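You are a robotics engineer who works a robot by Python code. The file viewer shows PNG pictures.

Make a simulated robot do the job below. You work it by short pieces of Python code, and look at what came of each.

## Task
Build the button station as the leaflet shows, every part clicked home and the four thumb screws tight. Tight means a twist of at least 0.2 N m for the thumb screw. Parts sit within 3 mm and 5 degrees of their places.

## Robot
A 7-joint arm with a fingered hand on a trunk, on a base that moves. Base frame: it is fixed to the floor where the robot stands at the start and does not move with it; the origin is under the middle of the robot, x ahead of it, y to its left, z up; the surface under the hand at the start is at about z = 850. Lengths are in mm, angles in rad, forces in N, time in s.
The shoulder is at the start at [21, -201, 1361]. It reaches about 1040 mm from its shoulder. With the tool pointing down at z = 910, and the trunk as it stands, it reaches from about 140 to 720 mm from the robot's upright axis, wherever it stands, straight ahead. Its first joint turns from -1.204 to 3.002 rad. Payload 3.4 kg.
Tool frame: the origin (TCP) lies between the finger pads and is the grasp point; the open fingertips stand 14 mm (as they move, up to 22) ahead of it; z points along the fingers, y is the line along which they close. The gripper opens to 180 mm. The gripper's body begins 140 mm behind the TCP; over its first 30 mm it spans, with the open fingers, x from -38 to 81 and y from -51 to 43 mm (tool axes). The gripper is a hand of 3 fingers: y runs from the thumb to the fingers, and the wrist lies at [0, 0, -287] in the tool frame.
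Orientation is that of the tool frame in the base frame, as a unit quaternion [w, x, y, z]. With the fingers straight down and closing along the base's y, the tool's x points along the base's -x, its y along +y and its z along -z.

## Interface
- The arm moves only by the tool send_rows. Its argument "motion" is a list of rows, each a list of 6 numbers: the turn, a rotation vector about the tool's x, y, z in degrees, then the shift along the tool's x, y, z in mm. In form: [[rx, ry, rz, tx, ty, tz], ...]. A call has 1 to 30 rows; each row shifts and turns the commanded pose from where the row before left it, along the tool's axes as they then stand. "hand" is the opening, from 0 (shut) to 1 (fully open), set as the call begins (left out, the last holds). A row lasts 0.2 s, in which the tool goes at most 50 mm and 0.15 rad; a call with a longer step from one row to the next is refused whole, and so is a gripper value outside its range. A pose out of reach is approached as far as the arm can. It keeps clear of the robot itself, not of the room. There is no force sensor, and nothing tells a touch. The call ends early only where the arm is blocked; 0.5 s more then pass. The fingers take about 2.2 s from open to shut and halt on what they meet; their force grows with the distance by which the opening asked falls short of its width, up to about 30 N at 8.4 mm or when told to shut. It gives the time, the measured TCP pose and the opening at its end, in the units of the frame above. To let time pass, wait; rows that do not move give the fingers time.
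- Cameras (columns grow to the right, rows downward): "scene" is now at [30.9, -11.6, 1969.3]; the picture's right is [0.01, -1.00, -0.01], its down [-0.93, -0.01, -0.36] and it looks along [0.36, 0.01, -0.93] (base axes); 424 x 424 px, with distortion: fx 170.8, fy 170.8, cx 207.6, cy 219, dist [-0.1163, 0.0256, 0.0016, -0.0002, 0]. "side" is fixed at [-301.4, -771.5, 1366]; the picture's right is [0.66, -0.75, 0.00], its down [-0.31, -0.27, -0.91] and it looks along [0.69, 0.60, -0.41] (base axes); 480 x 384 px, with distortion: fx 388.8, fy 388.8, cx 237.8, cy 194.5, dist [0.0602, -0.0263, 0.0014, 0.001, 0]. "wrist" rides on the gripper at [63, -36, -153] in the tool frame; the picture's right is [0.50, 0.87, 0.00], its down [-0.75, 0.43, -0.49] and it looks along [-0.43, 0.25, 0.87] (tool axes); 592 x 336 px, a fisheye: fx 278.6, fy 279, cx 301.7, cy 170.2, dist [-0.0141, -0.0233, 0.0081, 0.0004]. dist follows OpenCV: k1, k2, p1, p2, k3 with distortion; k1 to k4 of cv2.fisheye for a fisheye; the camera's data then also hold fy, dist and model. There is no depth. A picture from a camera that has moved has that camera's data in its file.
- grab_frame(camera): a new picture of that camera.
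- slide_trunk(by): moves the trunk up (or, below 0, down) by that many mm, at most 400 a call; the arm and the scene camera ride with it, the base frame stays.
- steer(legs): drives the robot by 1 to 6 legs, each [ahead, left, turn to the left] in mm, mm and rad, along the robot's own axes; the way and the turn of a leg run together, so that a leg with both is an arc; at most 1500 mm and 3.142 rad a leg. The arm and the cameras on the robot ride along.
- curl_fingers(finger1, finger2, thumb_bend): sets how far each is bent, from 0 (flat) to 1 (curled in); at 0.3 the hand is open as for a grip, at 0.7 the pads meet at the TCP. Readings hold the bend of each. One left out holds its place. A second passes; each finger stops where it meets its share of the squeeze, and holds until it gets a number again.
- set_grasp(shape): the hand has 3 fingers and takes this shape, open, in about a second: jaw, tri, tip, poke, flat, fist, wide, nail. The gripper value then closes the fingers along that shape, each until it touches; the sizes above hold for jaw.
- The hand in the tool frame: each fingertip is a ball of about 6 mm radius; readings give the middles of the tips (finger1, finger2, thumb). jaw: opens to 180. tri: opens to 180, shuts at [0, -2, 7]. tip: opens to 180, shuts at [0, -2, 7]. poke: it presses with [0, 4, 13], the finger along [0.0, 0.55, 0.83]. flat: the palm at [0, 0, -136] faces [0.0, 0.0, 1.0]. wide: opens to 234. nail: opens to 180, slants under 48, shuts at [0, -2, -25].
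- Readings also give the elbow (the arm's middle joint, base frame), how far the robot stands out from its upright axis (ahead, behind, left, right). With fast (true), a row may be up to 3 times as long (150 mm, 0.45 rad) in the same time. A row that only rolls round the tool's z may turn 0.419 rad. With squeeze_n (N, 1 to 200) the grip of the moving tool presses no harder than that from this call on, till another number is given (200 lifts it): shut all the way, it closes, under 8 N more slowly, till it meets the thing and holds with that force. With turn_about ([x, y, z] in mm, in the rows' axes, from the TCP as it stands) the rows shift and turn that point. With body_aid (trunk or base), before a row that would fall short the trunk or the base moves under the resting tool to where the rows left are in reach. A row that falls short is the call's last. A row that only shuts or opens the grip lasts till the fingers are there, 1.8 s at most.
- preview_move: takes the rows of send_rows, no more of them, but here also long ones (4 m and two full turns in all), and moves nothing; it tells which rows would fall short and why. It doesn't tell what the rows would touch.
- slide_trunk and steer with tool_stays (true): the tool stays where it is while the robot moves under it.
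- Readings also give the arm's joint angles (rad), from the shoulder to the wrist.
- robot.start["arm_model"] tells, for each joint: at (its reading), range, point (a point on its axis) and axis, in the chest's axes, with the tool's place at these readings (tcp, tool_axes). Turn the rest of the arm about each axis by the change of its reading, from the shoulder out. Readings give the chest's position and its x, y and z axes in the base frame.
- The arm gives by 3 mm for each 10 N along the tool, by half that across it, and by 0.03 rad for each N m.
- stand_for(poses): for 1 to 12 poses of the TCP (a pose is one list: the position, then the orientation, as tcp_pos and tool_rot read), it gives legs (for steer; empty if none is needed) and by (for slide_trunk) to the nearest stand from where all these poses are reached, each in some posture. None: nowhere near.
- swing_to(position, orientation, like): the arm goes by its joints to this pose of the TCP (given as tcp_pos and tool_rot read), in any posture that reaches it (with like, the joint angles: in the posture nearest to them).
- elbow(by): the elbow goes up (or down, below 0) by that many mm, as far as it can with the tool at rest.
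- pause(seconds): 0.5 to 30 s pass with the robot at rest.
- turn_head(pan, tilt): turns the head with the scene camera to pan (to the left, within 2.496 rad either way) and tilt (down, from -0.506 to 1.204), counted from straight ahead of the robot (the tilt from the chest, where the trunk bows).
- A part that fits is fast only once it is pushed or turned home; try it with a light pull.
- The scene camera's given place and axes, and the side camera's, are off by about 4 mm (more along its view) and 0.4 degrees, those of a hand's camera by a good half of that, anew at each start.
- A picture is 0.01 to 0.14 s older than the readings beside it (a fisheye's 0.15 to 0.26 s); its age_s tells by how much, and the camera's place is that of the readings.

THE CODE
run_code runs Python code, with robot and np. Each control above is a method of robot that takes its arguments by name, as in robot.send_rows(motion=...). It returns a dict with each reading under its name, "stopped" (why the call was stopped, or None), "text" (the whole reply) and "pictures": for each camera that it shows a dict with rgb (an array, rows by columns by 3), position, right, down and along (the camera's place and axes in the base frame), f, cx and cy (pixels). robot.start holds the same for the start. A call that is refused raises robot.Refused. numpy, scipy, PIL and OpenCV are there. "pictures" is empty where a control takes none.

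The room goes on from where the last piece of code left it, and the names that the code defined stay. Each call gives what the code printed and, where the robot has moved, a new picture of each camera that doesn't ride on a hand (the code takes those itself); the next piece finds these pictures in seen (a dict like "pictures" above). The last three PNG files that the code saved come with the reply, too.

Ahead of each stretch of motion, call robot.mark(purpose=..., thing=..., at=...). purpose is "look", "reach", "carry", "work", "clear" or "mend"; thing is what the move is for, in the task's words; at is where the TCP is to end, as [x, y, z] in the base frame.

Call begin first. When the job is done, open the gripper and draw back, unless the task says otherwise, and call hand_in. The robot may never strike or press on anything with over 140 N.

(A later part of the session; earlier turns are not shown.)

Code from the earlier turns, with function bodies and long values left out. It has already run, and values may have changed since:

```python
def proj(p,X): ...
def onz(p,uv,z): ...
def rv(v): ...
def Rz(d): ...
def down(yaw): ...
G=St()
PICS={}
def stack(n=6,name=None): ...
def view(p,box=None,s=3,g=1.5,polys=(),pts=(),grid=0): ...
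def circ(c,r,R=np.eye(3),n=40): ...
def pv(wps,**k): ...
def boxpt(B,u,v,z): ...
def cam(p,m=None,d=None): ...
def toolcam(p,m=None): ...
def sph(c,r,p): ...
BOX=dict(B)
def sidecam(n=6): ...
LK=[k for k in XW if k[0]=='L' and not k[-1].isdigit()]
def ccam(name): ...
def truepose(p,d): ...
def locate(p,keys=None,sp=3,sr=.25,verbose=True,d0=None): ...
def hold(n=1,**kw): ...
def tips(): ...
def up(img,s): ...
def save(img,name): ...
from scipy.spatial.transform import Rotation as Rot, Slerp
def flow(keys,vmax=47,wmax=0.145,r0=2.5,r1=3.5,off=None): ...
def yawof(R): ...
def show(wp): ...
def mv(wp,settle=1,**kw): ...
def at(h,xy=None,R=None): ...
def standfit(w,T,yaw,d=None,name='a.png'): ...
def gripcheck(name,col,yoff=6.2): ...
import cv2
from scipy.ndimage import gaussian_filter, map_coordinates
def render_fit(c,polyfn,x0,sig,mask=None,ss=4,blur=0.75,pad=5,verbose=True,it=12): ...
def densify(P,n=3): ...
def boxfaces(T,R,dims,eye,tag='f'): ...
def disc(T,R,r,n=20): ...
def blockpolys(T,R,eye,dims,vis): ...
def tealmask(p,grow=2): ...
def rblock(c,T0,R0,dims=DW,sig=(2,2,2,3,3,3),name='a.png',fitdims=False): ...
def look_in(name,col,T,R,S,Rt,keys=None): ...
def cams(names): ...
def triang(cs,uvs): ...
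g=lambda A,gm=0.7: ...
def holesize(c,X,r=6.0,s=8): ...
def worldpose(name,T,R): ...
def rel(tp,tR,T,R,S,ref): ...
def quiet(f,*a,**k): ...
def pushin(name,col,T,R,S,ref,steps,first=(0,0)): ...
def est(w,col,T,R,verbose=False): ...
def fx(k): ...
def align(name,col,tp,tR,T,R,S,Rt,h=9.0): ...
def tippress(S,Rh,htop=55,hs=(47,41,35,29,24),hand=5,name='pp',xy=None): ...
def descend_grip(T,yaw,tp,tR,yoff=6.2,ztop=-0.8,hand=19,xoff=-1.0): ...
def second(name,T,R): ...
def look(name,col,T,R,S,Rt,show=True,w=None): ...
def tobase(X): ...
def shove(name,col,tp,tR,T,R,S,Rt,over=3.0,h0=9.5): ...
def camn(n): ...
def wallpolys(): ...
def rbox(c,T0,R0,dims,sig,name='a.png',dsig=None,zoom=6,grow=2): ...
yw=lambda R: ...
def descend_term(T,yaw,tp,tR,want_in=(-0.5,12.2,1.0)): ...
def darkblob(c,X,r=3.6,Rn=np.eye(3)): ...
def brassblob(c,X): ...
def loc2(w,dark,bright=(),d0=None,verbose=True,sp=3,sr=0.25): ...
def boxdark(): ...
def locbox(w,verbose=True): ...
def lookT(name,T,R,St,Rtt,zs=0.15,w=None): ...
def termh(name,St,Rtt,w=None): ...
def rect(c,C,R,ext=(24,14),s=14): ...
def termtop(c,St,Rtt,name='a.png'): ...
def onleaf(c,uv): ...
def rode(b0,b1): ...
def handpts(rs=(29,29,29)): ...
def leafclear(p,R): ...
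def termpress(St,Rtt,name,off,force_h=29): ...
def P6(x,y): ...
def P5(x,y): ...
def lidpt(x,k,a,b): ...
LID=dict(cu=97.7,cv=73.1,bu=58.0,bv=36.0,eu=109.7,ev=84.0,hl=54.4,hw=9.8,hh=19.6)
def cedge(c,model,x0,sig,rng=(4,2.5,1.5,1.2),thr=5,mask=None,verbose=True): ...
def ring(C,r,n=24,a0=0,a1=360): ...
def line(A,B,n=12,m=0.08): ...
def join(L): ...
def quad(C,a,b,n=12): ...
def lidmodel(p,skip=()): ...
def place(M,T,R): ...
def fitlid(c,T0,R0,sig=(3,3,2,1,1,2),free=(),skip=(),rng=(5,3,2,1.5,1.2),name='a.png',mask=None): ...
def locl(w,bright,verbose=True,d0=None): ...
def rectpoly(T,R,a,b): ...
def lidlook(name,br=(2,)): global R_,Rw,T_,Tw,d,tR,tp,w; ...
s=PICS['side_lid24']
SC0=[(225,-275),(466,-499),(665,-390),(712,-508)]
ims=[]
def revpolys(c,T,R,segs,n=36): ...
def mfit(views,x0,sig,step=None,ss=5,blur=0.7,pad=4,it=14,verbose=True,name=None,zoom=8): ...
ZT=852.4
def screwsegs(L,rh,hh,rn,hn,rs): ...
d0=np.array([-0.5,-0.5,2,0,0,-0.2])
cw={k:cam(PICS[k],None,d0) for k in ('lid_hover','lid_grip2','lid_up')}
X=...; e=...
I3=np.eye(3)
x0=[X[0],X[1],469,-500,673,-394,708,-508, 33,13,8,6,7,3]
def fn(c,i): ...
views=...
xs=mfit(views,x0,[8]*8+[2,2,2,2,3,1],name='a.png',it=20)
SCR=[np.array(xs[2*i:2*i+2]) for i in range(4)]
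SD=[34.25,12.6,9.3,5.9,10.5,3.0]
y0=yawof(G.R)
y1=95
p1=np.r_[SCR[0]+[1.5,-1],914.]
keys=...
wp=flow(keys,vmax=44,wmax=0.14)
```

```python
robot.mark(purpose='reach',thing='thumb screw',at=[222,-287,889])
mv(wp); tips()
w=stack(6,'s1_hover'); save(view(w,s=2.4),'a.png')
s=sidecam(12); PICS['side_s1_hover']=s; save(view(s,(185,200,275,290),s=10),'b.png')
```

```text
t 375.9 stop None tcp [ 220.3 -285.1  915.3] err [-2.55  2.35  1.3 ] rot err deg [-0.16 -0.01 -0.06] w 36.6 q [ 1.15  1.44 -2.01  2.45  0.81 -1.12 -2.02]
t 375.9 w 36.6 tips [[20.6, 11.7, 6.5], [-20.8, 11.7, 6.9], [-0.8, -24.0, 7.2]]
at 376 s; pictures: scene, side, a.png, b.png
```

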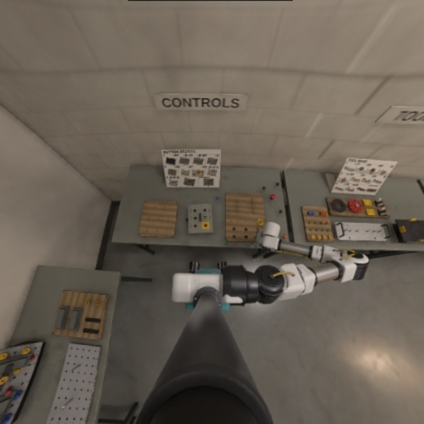

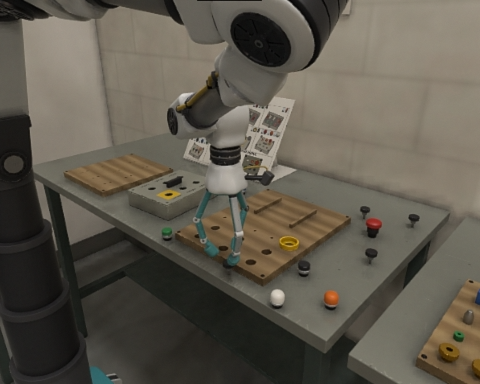

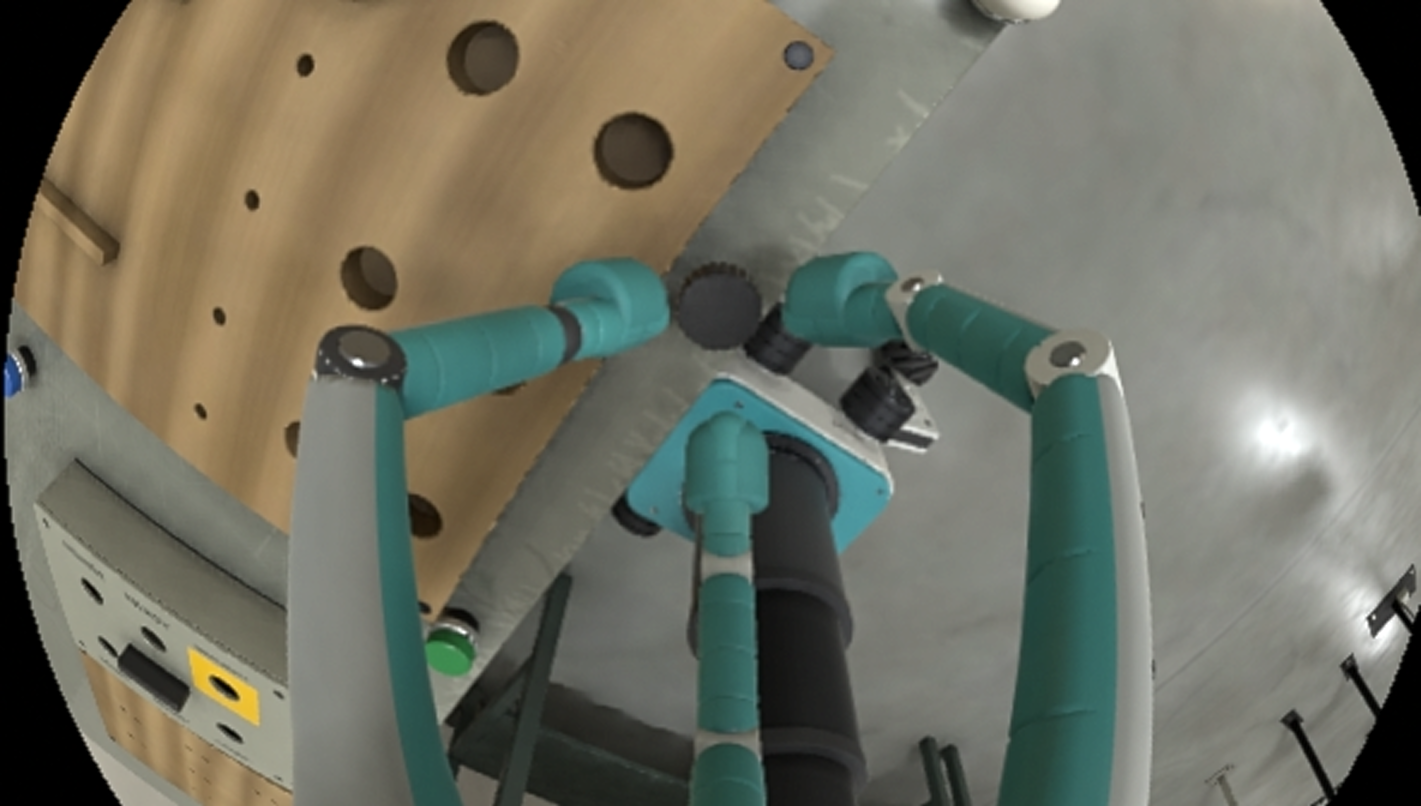

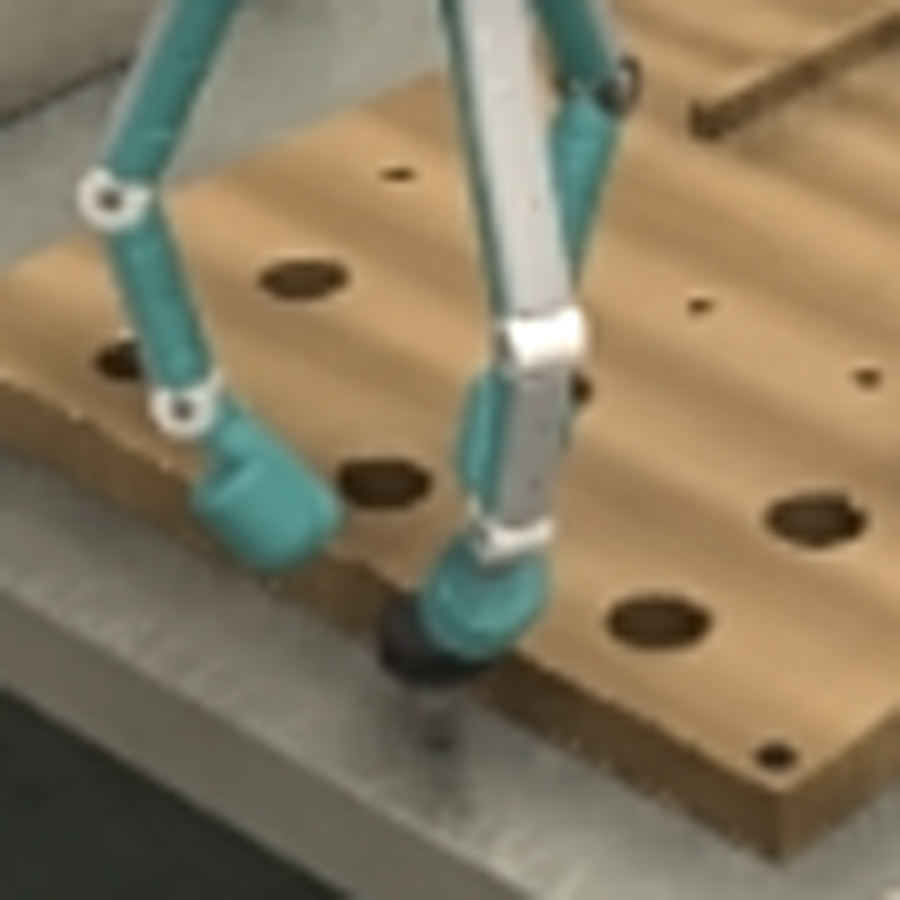

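```python
def fitscrew(c,top,R0=I3,sig=(3,3,0,0,0),free=None,name='c.png',grow=2,mask=None,verbose=True):
    """top: centre of the head's top; R0[:,2] = axis up. returns top,R,dims"""
    ds=np.zeros(6) if free is None else np.array(free,float)
    def pose(x): return top+x[:3],R0@Rot.from_rotvec([x[3],x[4],0],degrees=True).as_matrix()
    def f(x):
        T,R=pose(x); D=np.array(SD)+x[5:]; return revpolys(c,T-R[:,2]*D[0],R,screwsegs(*D)[2:])
    x=mfit([(c,f,tealmask(c,grow) if mask is None else mask)],np.zeros(11),list(sig)+list(ds),step=[.4,.4,.8,1.5,1.5]+[.4]*6,name=name,verbose=verbose,blur=0.6)
    return (*pose(x),np.array(SD)+x[5:])
c=cam(w,None,d0); tp,tR=truepose(w,d0); print(tp,tp-G.p)
X0=onz(c,np.array([720,311])/2.4,886.6); print(X0)
T1,R1,D1=fitscrew(c,X0,free=[0,1,1,0,0,0]); print(T1,D1,'in tool',tR.T@(T1-tp))
save(view(c,(270,95,335,160),s=14,g=2,polys=[circ(T1,D1[1]),circ(T1-[0,0,D1[2]],D1[1])]),'a.png')
```

```text
[ 220.38 -286.34  918.88] [-2.47  1.11  4.88]
[ 222.34 -286.56  886.6 ]
mfit [ 0.35  0.46  0.    0.    0.    0.   -0.09  0.88  0.    0.    0.  ] sd [0.15 0.13 0.11 0.64] it 13
[ 222.7 -286.1  886.6] [34.25 12.51 10.18  5.9  10.5   3.  ] in tool [-0.06 -2.33 32.28]
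at 376 s; pictures: c.png, a.png
```

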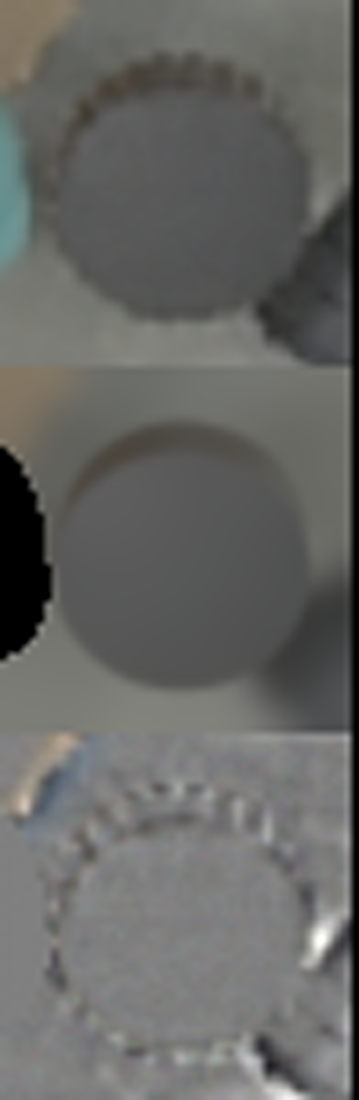

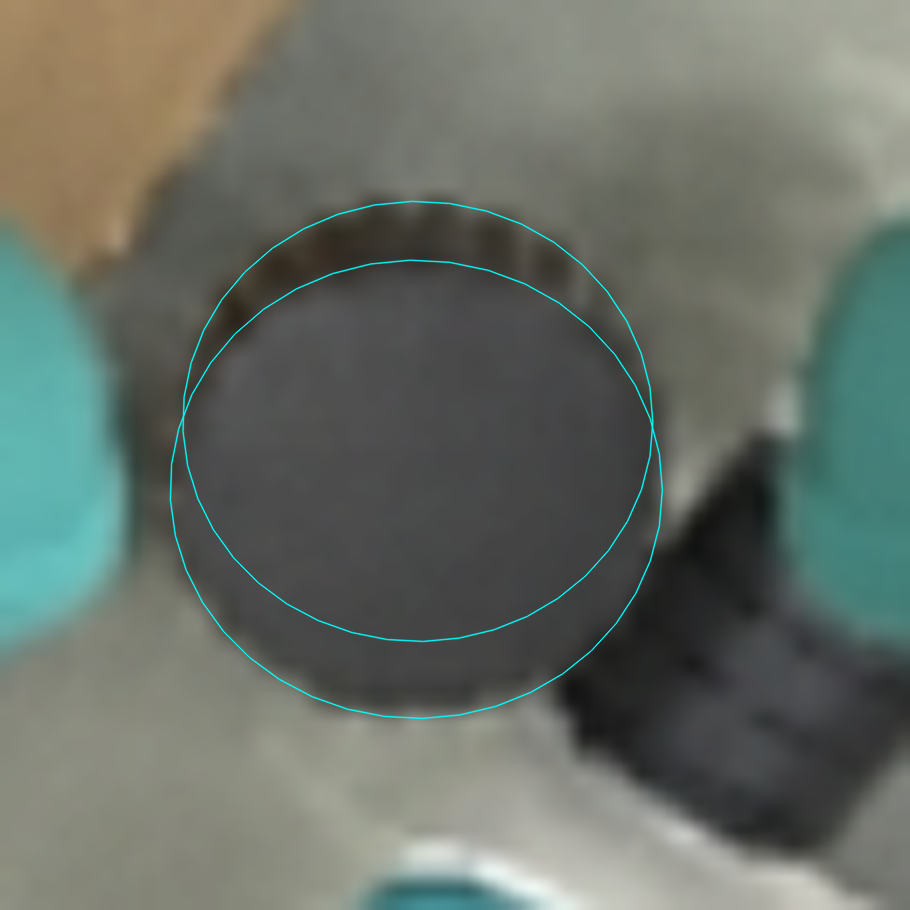

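```python
HC=np.array([-0.8,1.0])
dl=G.R@np.array([0.3-HC[0],-2.5-HC[1],0]); p1=np.r_[G.p[:2]+dl[:2],886.5]; print(dl)
wp=flow([(G.p.copy(),G.R.copy()),(np.r_[p1[:2],904.],G.R.copy()),(p1,G.R.copy())],vmax=10,r0=1.5,r1=2.5); show(wp)
mv(wp); tips()
w=stack(6,'s1_pre'); ct=toolcam(w)
RUP=np.diag([-1.,1,-1])
Ts,Rs,Ds=fitscrew(ct,np.array([-0.8,1,3.]),RUP,sig=(3,3,3,0,0),free=[0,0.1,1,0,0,0]); print(Ts,Ds)
save(view(ct,(230,90,380,230),s=7,g=1.8,polys=[circ(Ts,Ds[1]),circ(Ts+[0,0,Ds[2]],Ds[1])]+[(sph(np.array(t)+[*HC,0],4.4,ct),(255,0,255)) for t in G.r['fingertips']]),'a.png')
s=sidecam(12); PICS['side_s1_pre']=s; save(view(s,(195,225,265,290),s=13,polys=[circ(np.r_[SCR[0],886.6],12.5)]),'b.png')
```

```text
[ 3.58 -0.79 -0.  ]
[ 224. -288.  911.] 95.0 0.0
[ 226. -288.  903.] 95.0 0.0
[ 226. -288.  894.] 95.0 0.0
[ 226. -288.  888.] 95.0 0.0
[ 226. -288.  886.] 95.0 0.0
t 377.3 stop None tcp [ 225.2 -286.6  888.3] err [-1.23  1.65  1.8 ] rot err deg [-0.16 -0.01 -0.06] w 36.6 q [ 1.1   1.4  -2.02  2.39  0.77 -1.07 -2.  ]
t 377.3 w 36.6 tips [[20.6, 11.7, 6.5], [-20.8, 11.7, 6.9], [-0.8, -24.0, 7.2]]
mfit [ 0.26  0.29  3.34  0.    0.    0.   -0.02  0.36  0.    0.    0.  ] sd [0.46 0.28 1.14 0.08 0.47] it 13
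[-0.54  1.29  6.34] [34.25 12.58  9.66  5.9  10.5   3.  ]
at 377 s; pictures: scene, side, c.png, a.png, b.png
```

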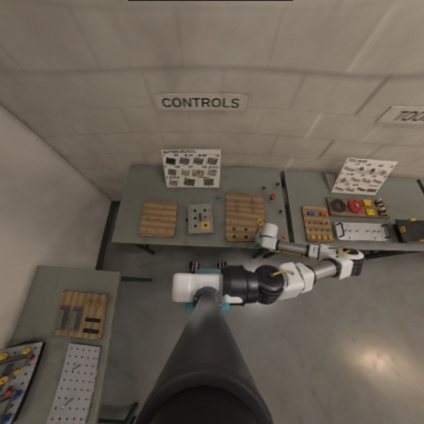

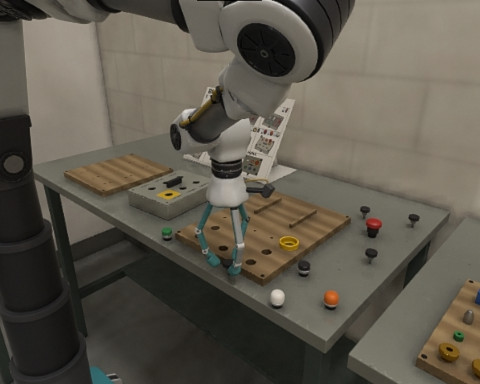

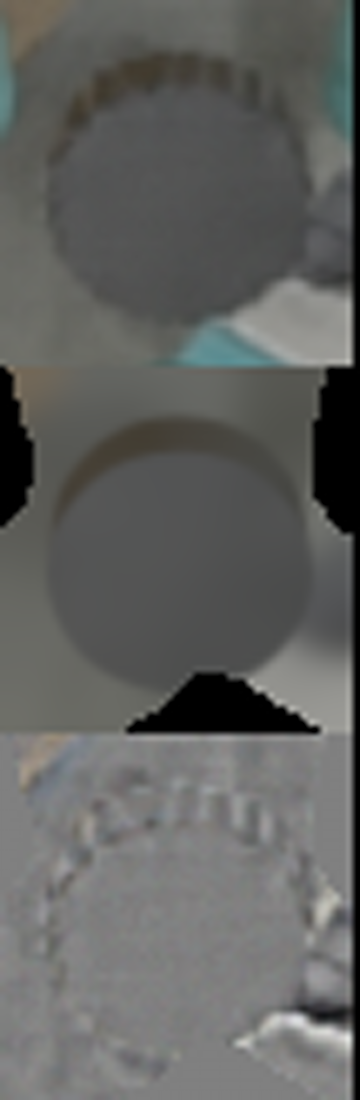

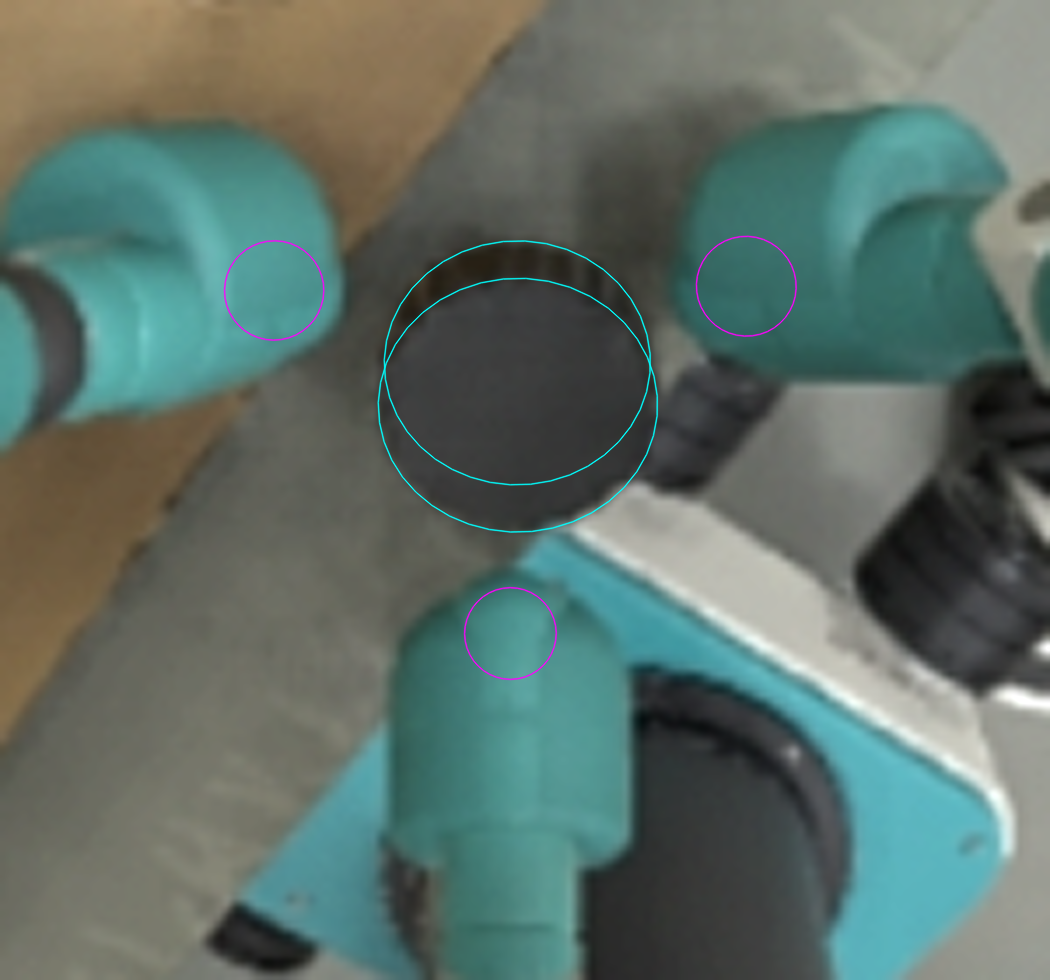

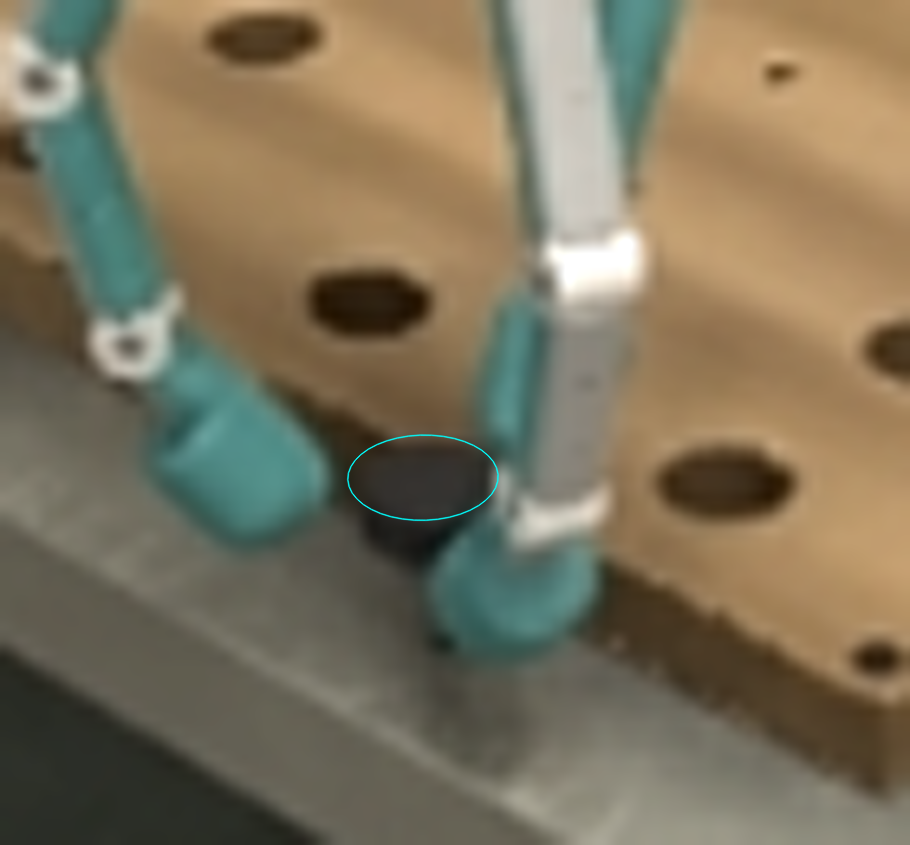

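```python
tp,tR=truepose(w,d0); print(tp,tp-G.p, tp+tR@Ts)
w0=PICS['s1_hover']; c0=cam(w0,None,d0); c1=cam(w,None,d0)
sA=PICS['side_lid24']
def f_(c,off): return lambda x:revpolys(c,np.array([x[0],x[1],x[2]-SD[0]])+off(x),I3,screwsegs(SD[0],x[3],x[4],*SD[3:])[2:])
z3=lambda x:np.zeros(3)
x=mfit([(c0,f_(c0,z3),tealmask(c0,2)),(c1,f_(c1,z3),tealmask(c1,2)),(sA,f_(sA,lambda x:np.array([x[5],x[6],0])),None)],[222,-286.3,885.5,12.5,9.7,0,0],[3,3,3,1,1,0.7,0.7],name='c.png',blur=0.6)
pls=[(sph(tp+tR@(np.array(t)+[*HC,0]),6,s),(255,0,255)) for t in G.r['fingertips']]
save(view(s,(195,225,265,290),s=13,polys=[circ(x[:3],12.5),circ(x[:3]-[0,0,x[4]],12.5)]+pls),'b.png')
```

```text
[ 224.1  -286.53  889.78] [-2.33  1.72  3.28] [ 222.76 -286.09  883.45]
mfit [ 222.75 -286.05  885.07   12.81    9.61    0.7    -0.6 ] sd [0.14 0.18 0.48 0.09 0.45 0.56 0.49] it 13
at 377 s; pictures: c.png, b.png
```

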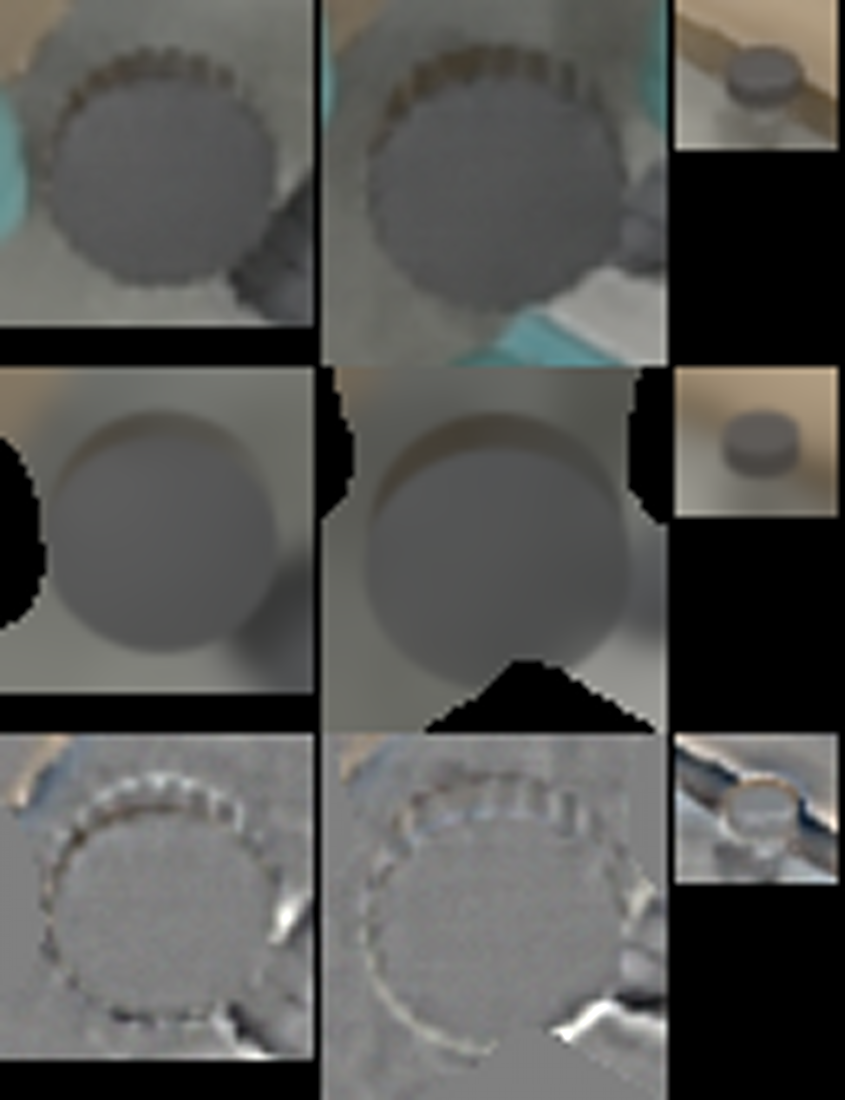

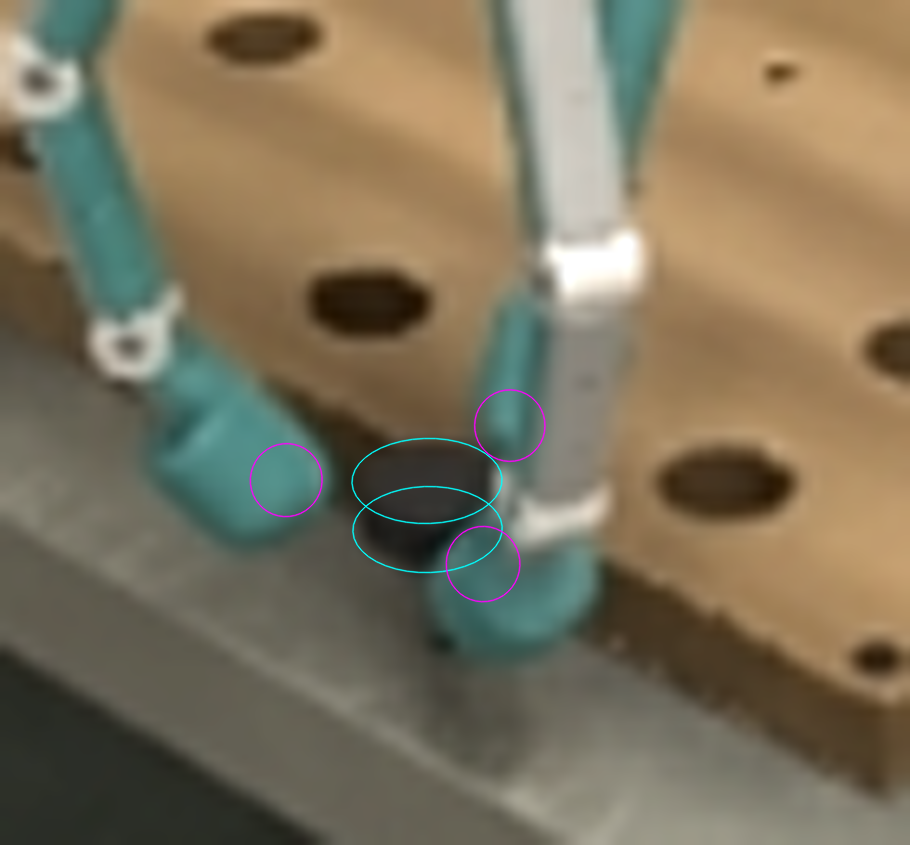

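```python
SD=[32.6,12.75,9.6,5.9,9.5,3.0]
print(onz(c1,np.array([285.7,120]),871.8), tp+tR@np.array([-0.8,-23,7]))
mv([(G.p-[0,0,2.3],G.R.copy())],settle=0)
w=stack(4,'s1_pre2'); ct=toolcam(w)
Ts0,_,_=fitscrew(ct,np.array([-0.5,1,2.6]),RUP,sig=(3,3,0.7,0,0),name=None); print(Ts0)
hold(1,hand=15/180,squeeze_n=7); tips()
w=stack(6,'s1_grip'); ct=toolcam(w)
Ts,Rs,Ds=fitscrew(ct,Ts0,RUP,sig=(3,3,0.5,3,3)); print(Ts,Rs[:,2])
save(view(ct,(230,90,380,230),s=7,g=1.8,polys=[circ(Ts,Ds[1],Rs),circ(Ts-Rs[:,2]*Ds[2],Ds[1],Rs)]+[(sph(np.array(t)+[*HC,0],4.4,ct),(255,0,255)) for t in G.r['fingertips']]),'a.png')
s=sidecam(12); PICS['side_s1_grip']=s; save(view(s,(195,225,265,290),s=13),'b.png')
```

```text
[ 240.54 -291.47  871.8 ] [ 246.95 -283.75  882.79]
t 377.8 stop None tcp [ 224.4 -286.7  885.8] err [-2.03  1.55  1.6 ] rot err deg [-0.16 -0.01 -0.06] w 36.6 q [ 1.1   1.4  -2.02  2.38  0.76 -1.07 -2.  ]
mfit [0.08 0.05 0.64 0.   0.   0.   0.   0.   0.   0.   0.  ] sd [0.21 0.16 0.52] it 5
[-0.42  1.05  3.24]
t 378.8 w 23.0 tips [[16.5, 9.0, 6.9], [-15.5, 8.1, 7.4], [-0.4, -16.5, 6.6]]
mfit [-0.32  0.99  0.04 -1.05  1.19  0.    0.    0.    0.    0.    0.  ] sd [0.26 0.21 0.46 1.62 2.08] it 9
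[-0.74  2.04  3.28] [-0.02  0.02 -1.  ]
at 379 s; pictures: scene, side, c.png, a.png, b.png
```

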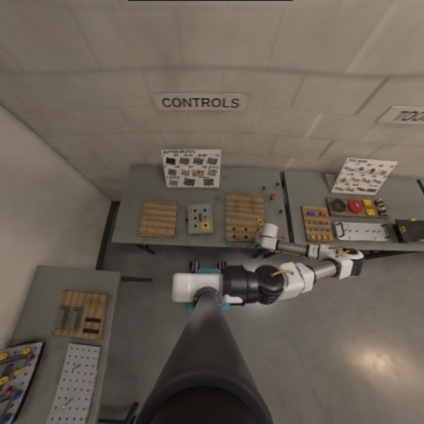

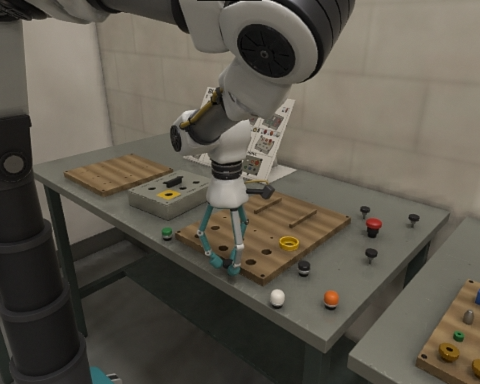

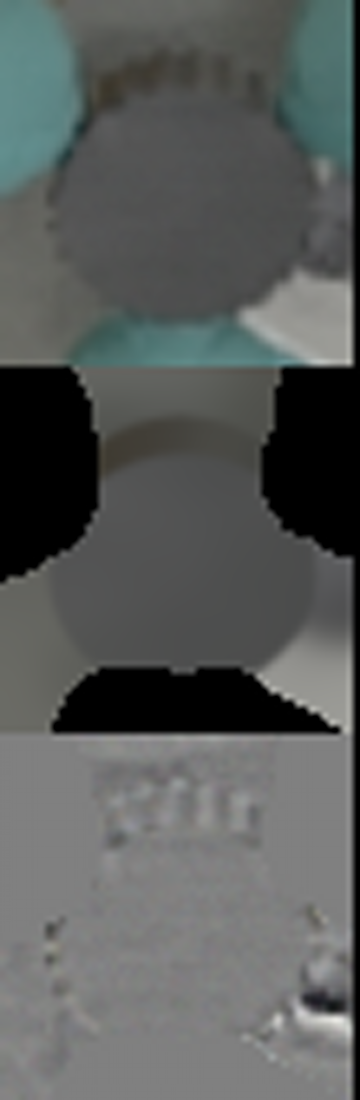

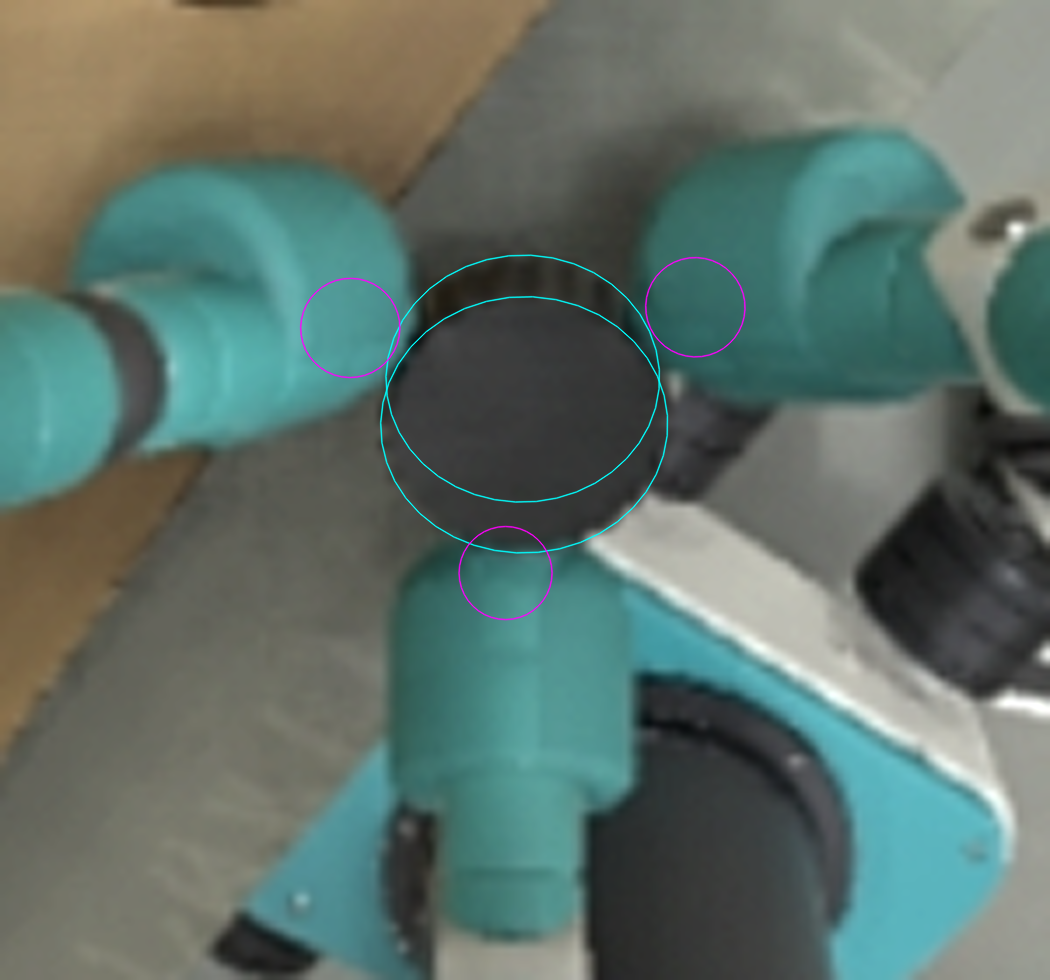

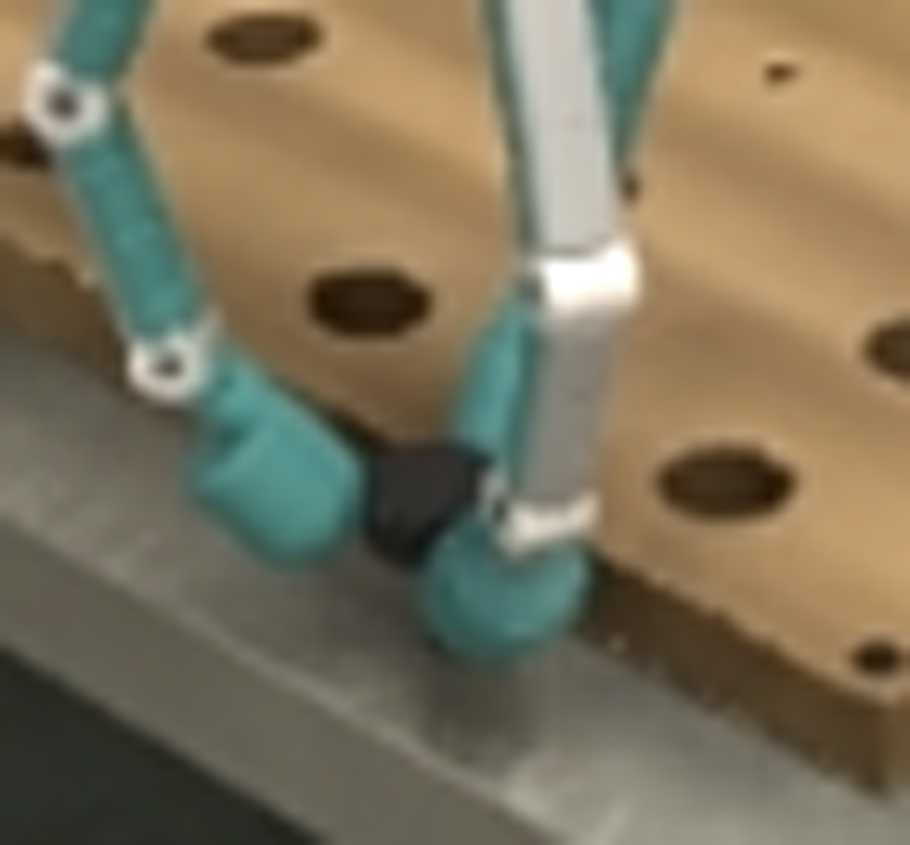

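```python
ZL=902.4
CORN={'A':(-1,-1),'B':(-1,1),'C':(1,-1),'D':(1,1)}
def corner(k,z=ZL): return boxpt(BOX,CORN[k][0]*97.7,CORN[k][1]*73.1,z)
TIP=np.r_[Ts0[:2],Ts[2]+SD[0]]; print(TIP)
y1=162; R1=down(y1); p1=corner('D',ZL+9)-R1@TIP-[-2,1.5,3]
y0=yawof(G.R)
keys=[(G.p.copy(),G.R.copy()),(G.p+[0,0,28],G.R.copy()),(np.array([270,-205,955.]),down(y0+12)),(np.array([440,90,972.]),down(y1-14)),(p1+[0,0,9],R1),(p1,R1)]
wp=flow(keys,vmax=46,wmax=0.14,r0=3); show(wp); t=pv(wp,v=50,w=0.15)
if 'every row' in t:
    robot.mark(purpose='carry',thing='thumb screw',at=[round(float(a)) for a in corner('D',934)])
    mv(wp); tips()
    w=stack(6,'s1_c1'); save(view(w,s=2.4),'a.png')
    s=sidecam(12); PICS['side_s1_c1']=s; uv=proj(s,corner('D',925))[0]; save(view(s,(uv[0]-25,uv[1]-22,uv[0]+25,uv[1]+22),s=18),'b.png')
```

```text
[-0.42  1.05 35.88]
[ 226. -288.  891.] 95.0 0.0
[ 226. -288.  913.] 95.0 0.0
[ 239. -264.  935.] 98.4 0.0
[ 257. -229.  950.] 103.6 0.0
[ 278. -191.  957.] 109.0 0.0
[ 298. -154.  961.] 114.1 0.0
[ 320. -116.  964.] 119.2 0.0
[341. -79. 966.] 124.3 0.0
[362. -42. 968.] 129.4 0.0
[384.  -4. 970.] 134.6 0.0
[406.  33. 971.] 139.7 0.0
[428.  70. 972.] 145.0 0.0
[450. 107. 971.] 150.6 0.0
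[472. 142. 967.] 156.1 0.0
[488. 167. 961.] 160.2 0.0
[495. 178. 950.] 162.0 0.0
[495. 178. 944.] 162.0 0.0
17 every row is in reach
fingertips at the last pose, as now bent (base frame): [[505.0, 168.0, 938.0], [476.0, 178.0, 938.0], [498.0, 196.0, 938.0]]
t 382.7 stop None tcp [491.5 181.9 943.9] err [-3.49  3.5  -0.38] rot err deg [ 0.11 -0.02  0.17] w 22.4 q [ 1.36  0.02 -1.81  1.37  1.4  -1.29 -3.  ]
t 382.7 w 22.4 tips [[16.5, 9.0, 6.9], [-13.6, 7.7, 6.7], [-0.4, -16.5, 6.6]]
at 383 s; pictures: scene, side, a.png, b.png
```

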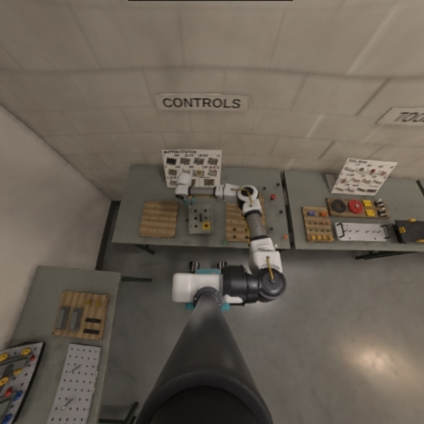

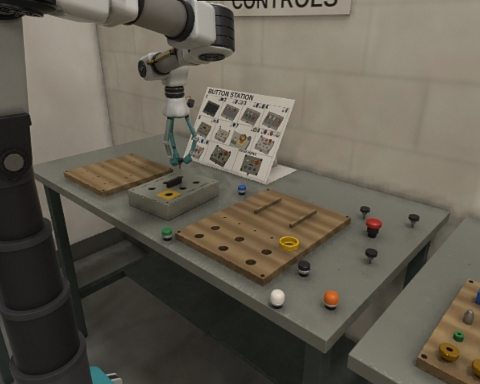

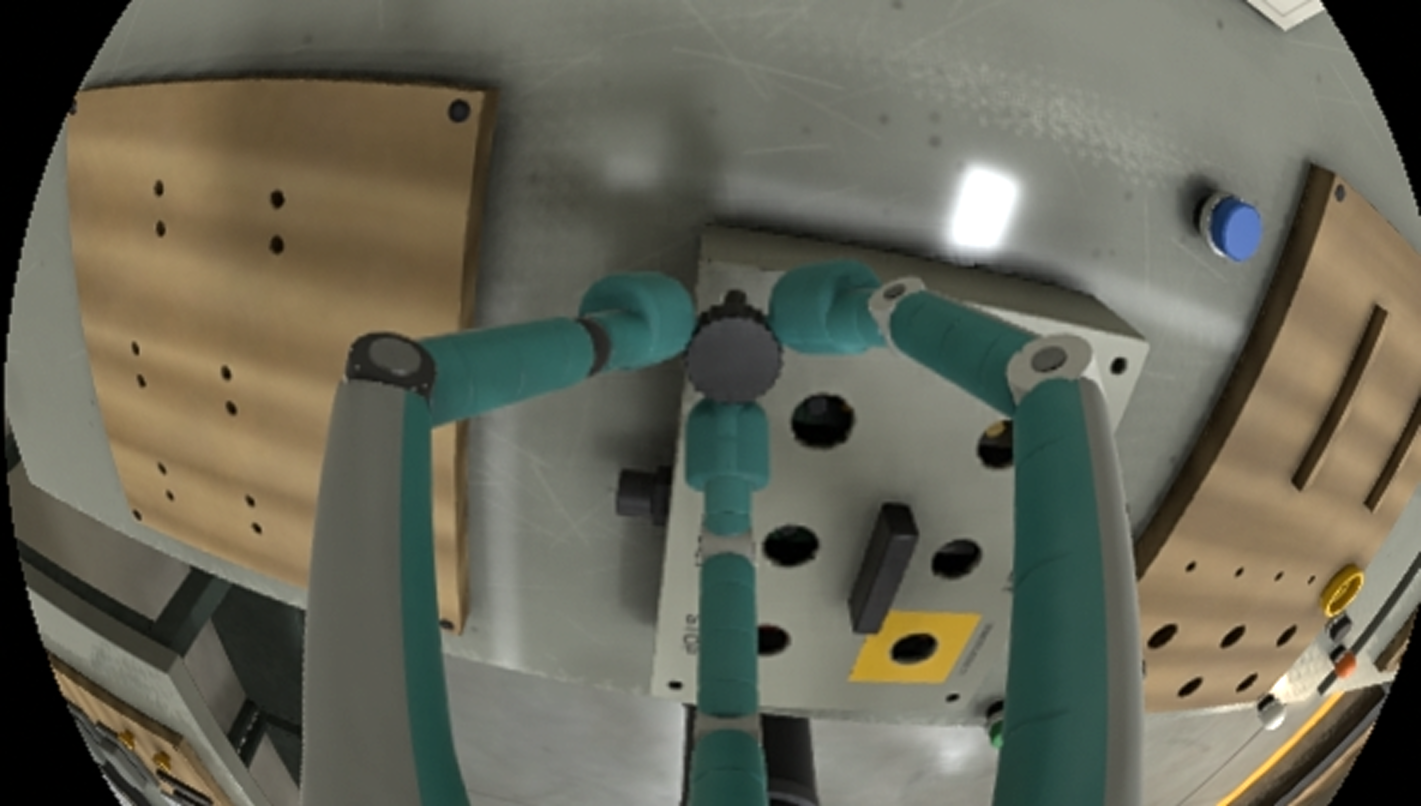

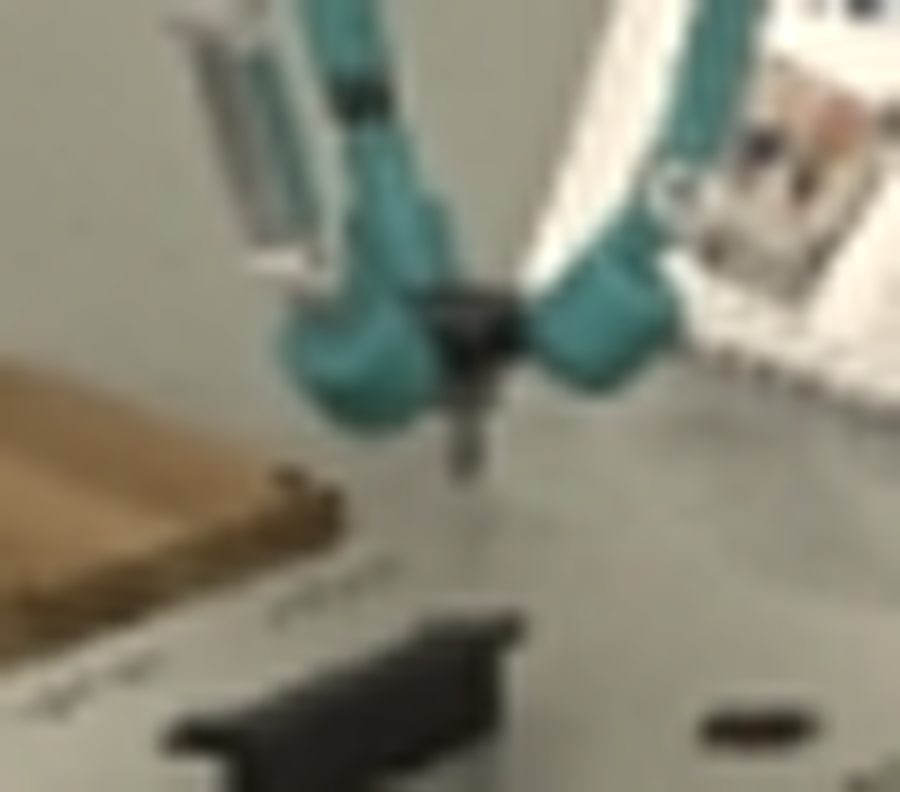

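```python
TL=np.array([400.1,99.0,ZL]); RL=Rz(4.07)
def occl(c,polys,grow=3):
    m=np.zeros(c['rgb'].shape[:2],np.uint8)
    for P in polys: cv2.fillConvexPoly(m,cv2.convexHull(np.round(proj(c,P)).astype(np.int32)),1)
    return cv2.dilate(m,np.ones((2*grow+1,2*grow+1)))>0
def fingermask(w,grow=3):
    ct=toolcam(w); m=np.zeros(ct['rgb'].shape[:2],np.uint8)
    tm=tealmask(ct,grow)
    m[140:,:]=0
    cv2.fillPoly(m,[np.array([(128,336),(124,170),(135,132),(185,132),(190,336)]),np.array([(412,336),(415,150),(430,132),(470,132),(485,200),(485,336)]),np.array([(282,336),(284,200),(322,200),(324,336)])],1)
    return tm|(m>0)
def lidloc(w,skip=(),extra=(),name='a.png',sig=(3,3,3,0.3,0.3,0.5),d=None):
    """true tool pose from the lid"""
    d=d0 if d is None else d
    c=cam(w,None,d); tp,tR=truepose(w,d)
    H=np.array([TL+RL@np.array([i*27.5,j*5.5,z]) for i in(-1,1) for j in(-1,1) for z in(0,20)])
    mask=fingermask(w)|occl(c,[H]+[tp+P@tR.T for P in extra],2)
    # the rotation is about the tool, so that the priors mean what they should
    def model(x):
        Q=Rot.from_rotvec(x[3:],degrees=True).as_matrix(); return place(lidmodel(LID,skip),tp+Q.T@(TL-tp-x[:3]),Q.T@RL)
    x,E=cedge(c,model,np.zeros(6),sig,rng=(6,3,2,1.5,1.2),mask=mask)
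    Q=Rot.from_rotvec(x[3:],degrees=True).as_matrix(); dd=np.r_[d[:3]+x[:3],Rot.from_matrix(Q@rv(np.radians(d[3:]))).as_rotvec(degrees=True)]
    if name:
        I=np.clip(up((255*(np.clip(c['rgb'],0,255)/255.)**0.65).astype(np.float32),2.4),0,255).astype(np.uint8).copy()
        for u in proj(c,model(x)[0]): cv2.circle(I,(int(round((u[0]+.5)*2.4-.5)),int(round((u[1]+.5)*2.4-.5))),1,(0,255,255),-1)
        save(I,name)
    return dd
def headpts(T,R,r=13.5,h=10): return np.vstack([disc(T,R,r),disc(T-R[:,2]*h,R,r)])
ct=toolcam(w)
Ts,Rs,_=fitscrew(ct,Ts,RUP,sig=(3,3,0.4,3,3),name=None); print(Ts,Rs[:,2])
d=lidloc(w,skip=[('c',1,1)],extra=[headpts(Ts,Rs)]); tp,tR=truepose(w,d); print(d,'pic-cmd',tp-G.p)
dL=locate(w,keys=LK); print(truepose(w,dL)[0]-G.p)
def hole(k,z=0): return TL+RL@np.array([CORN[k][0]*97.7,CORN[k][1]*73.1,z])
print('hole in tool',tR.T@(hole('D')-tp),'tip',TIP)
c=cam(w,None,d); ax=(Ts-TIP)/np.linalg.norm(Ts-TIP)
save(view(c,(270,105,340,175),s=13,g=2,polys=[circ(hole('D'),3.6),(circ(tp+tR@TIP,3),(255,0,255)),(circ(tp+tR@Ts,12.75),(255,255,0))]),'b.png')
save(view(s,(uv[0]-25,uv[1]-22,uv[0]+25,uv[1]+22),s=18,polys=[circ(hole('D'),3.6),(circ(tp+tR@TIP,3),(255,0,255)),(circ(tp+tR@Ts,12.75),(255,255,0))]),'c.png')
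```

```text
mfit [ 0.4   0.42  0.09 -2.73  1.37  0.    0.    0.    0.    0.    0.  ] sd [0.16 0.14 0.37 1.1  1.02] it 13
[-0.35  2.45  3.37] [-0.02  0.05 -1.  ]
cedge [ 0.67 -0.2   0.13 -0.09  0.08  0.24] sd [0.2  0.2  0.44 0.13 0.1  0.06] n 190 / 308 med 0.2
[ 0.17 -0.7   2.13 -0.09  0.08  0.04] pic-cmd [-3.2   2.37  3.59]
loc d [ 1.39 -0.08  2.22 -0.02  0.15 -0.02] sd [0.55 0.53 0.97 0.16 0.16 0.11] n 8 med 0.12 []
[-1.98  2.99  3.68]
hole in tool [ 1.44  1.73 45.46] tip [-0.42  1.05 35.88]
at 383 s; pictures: a.png, b.png, c.png
```

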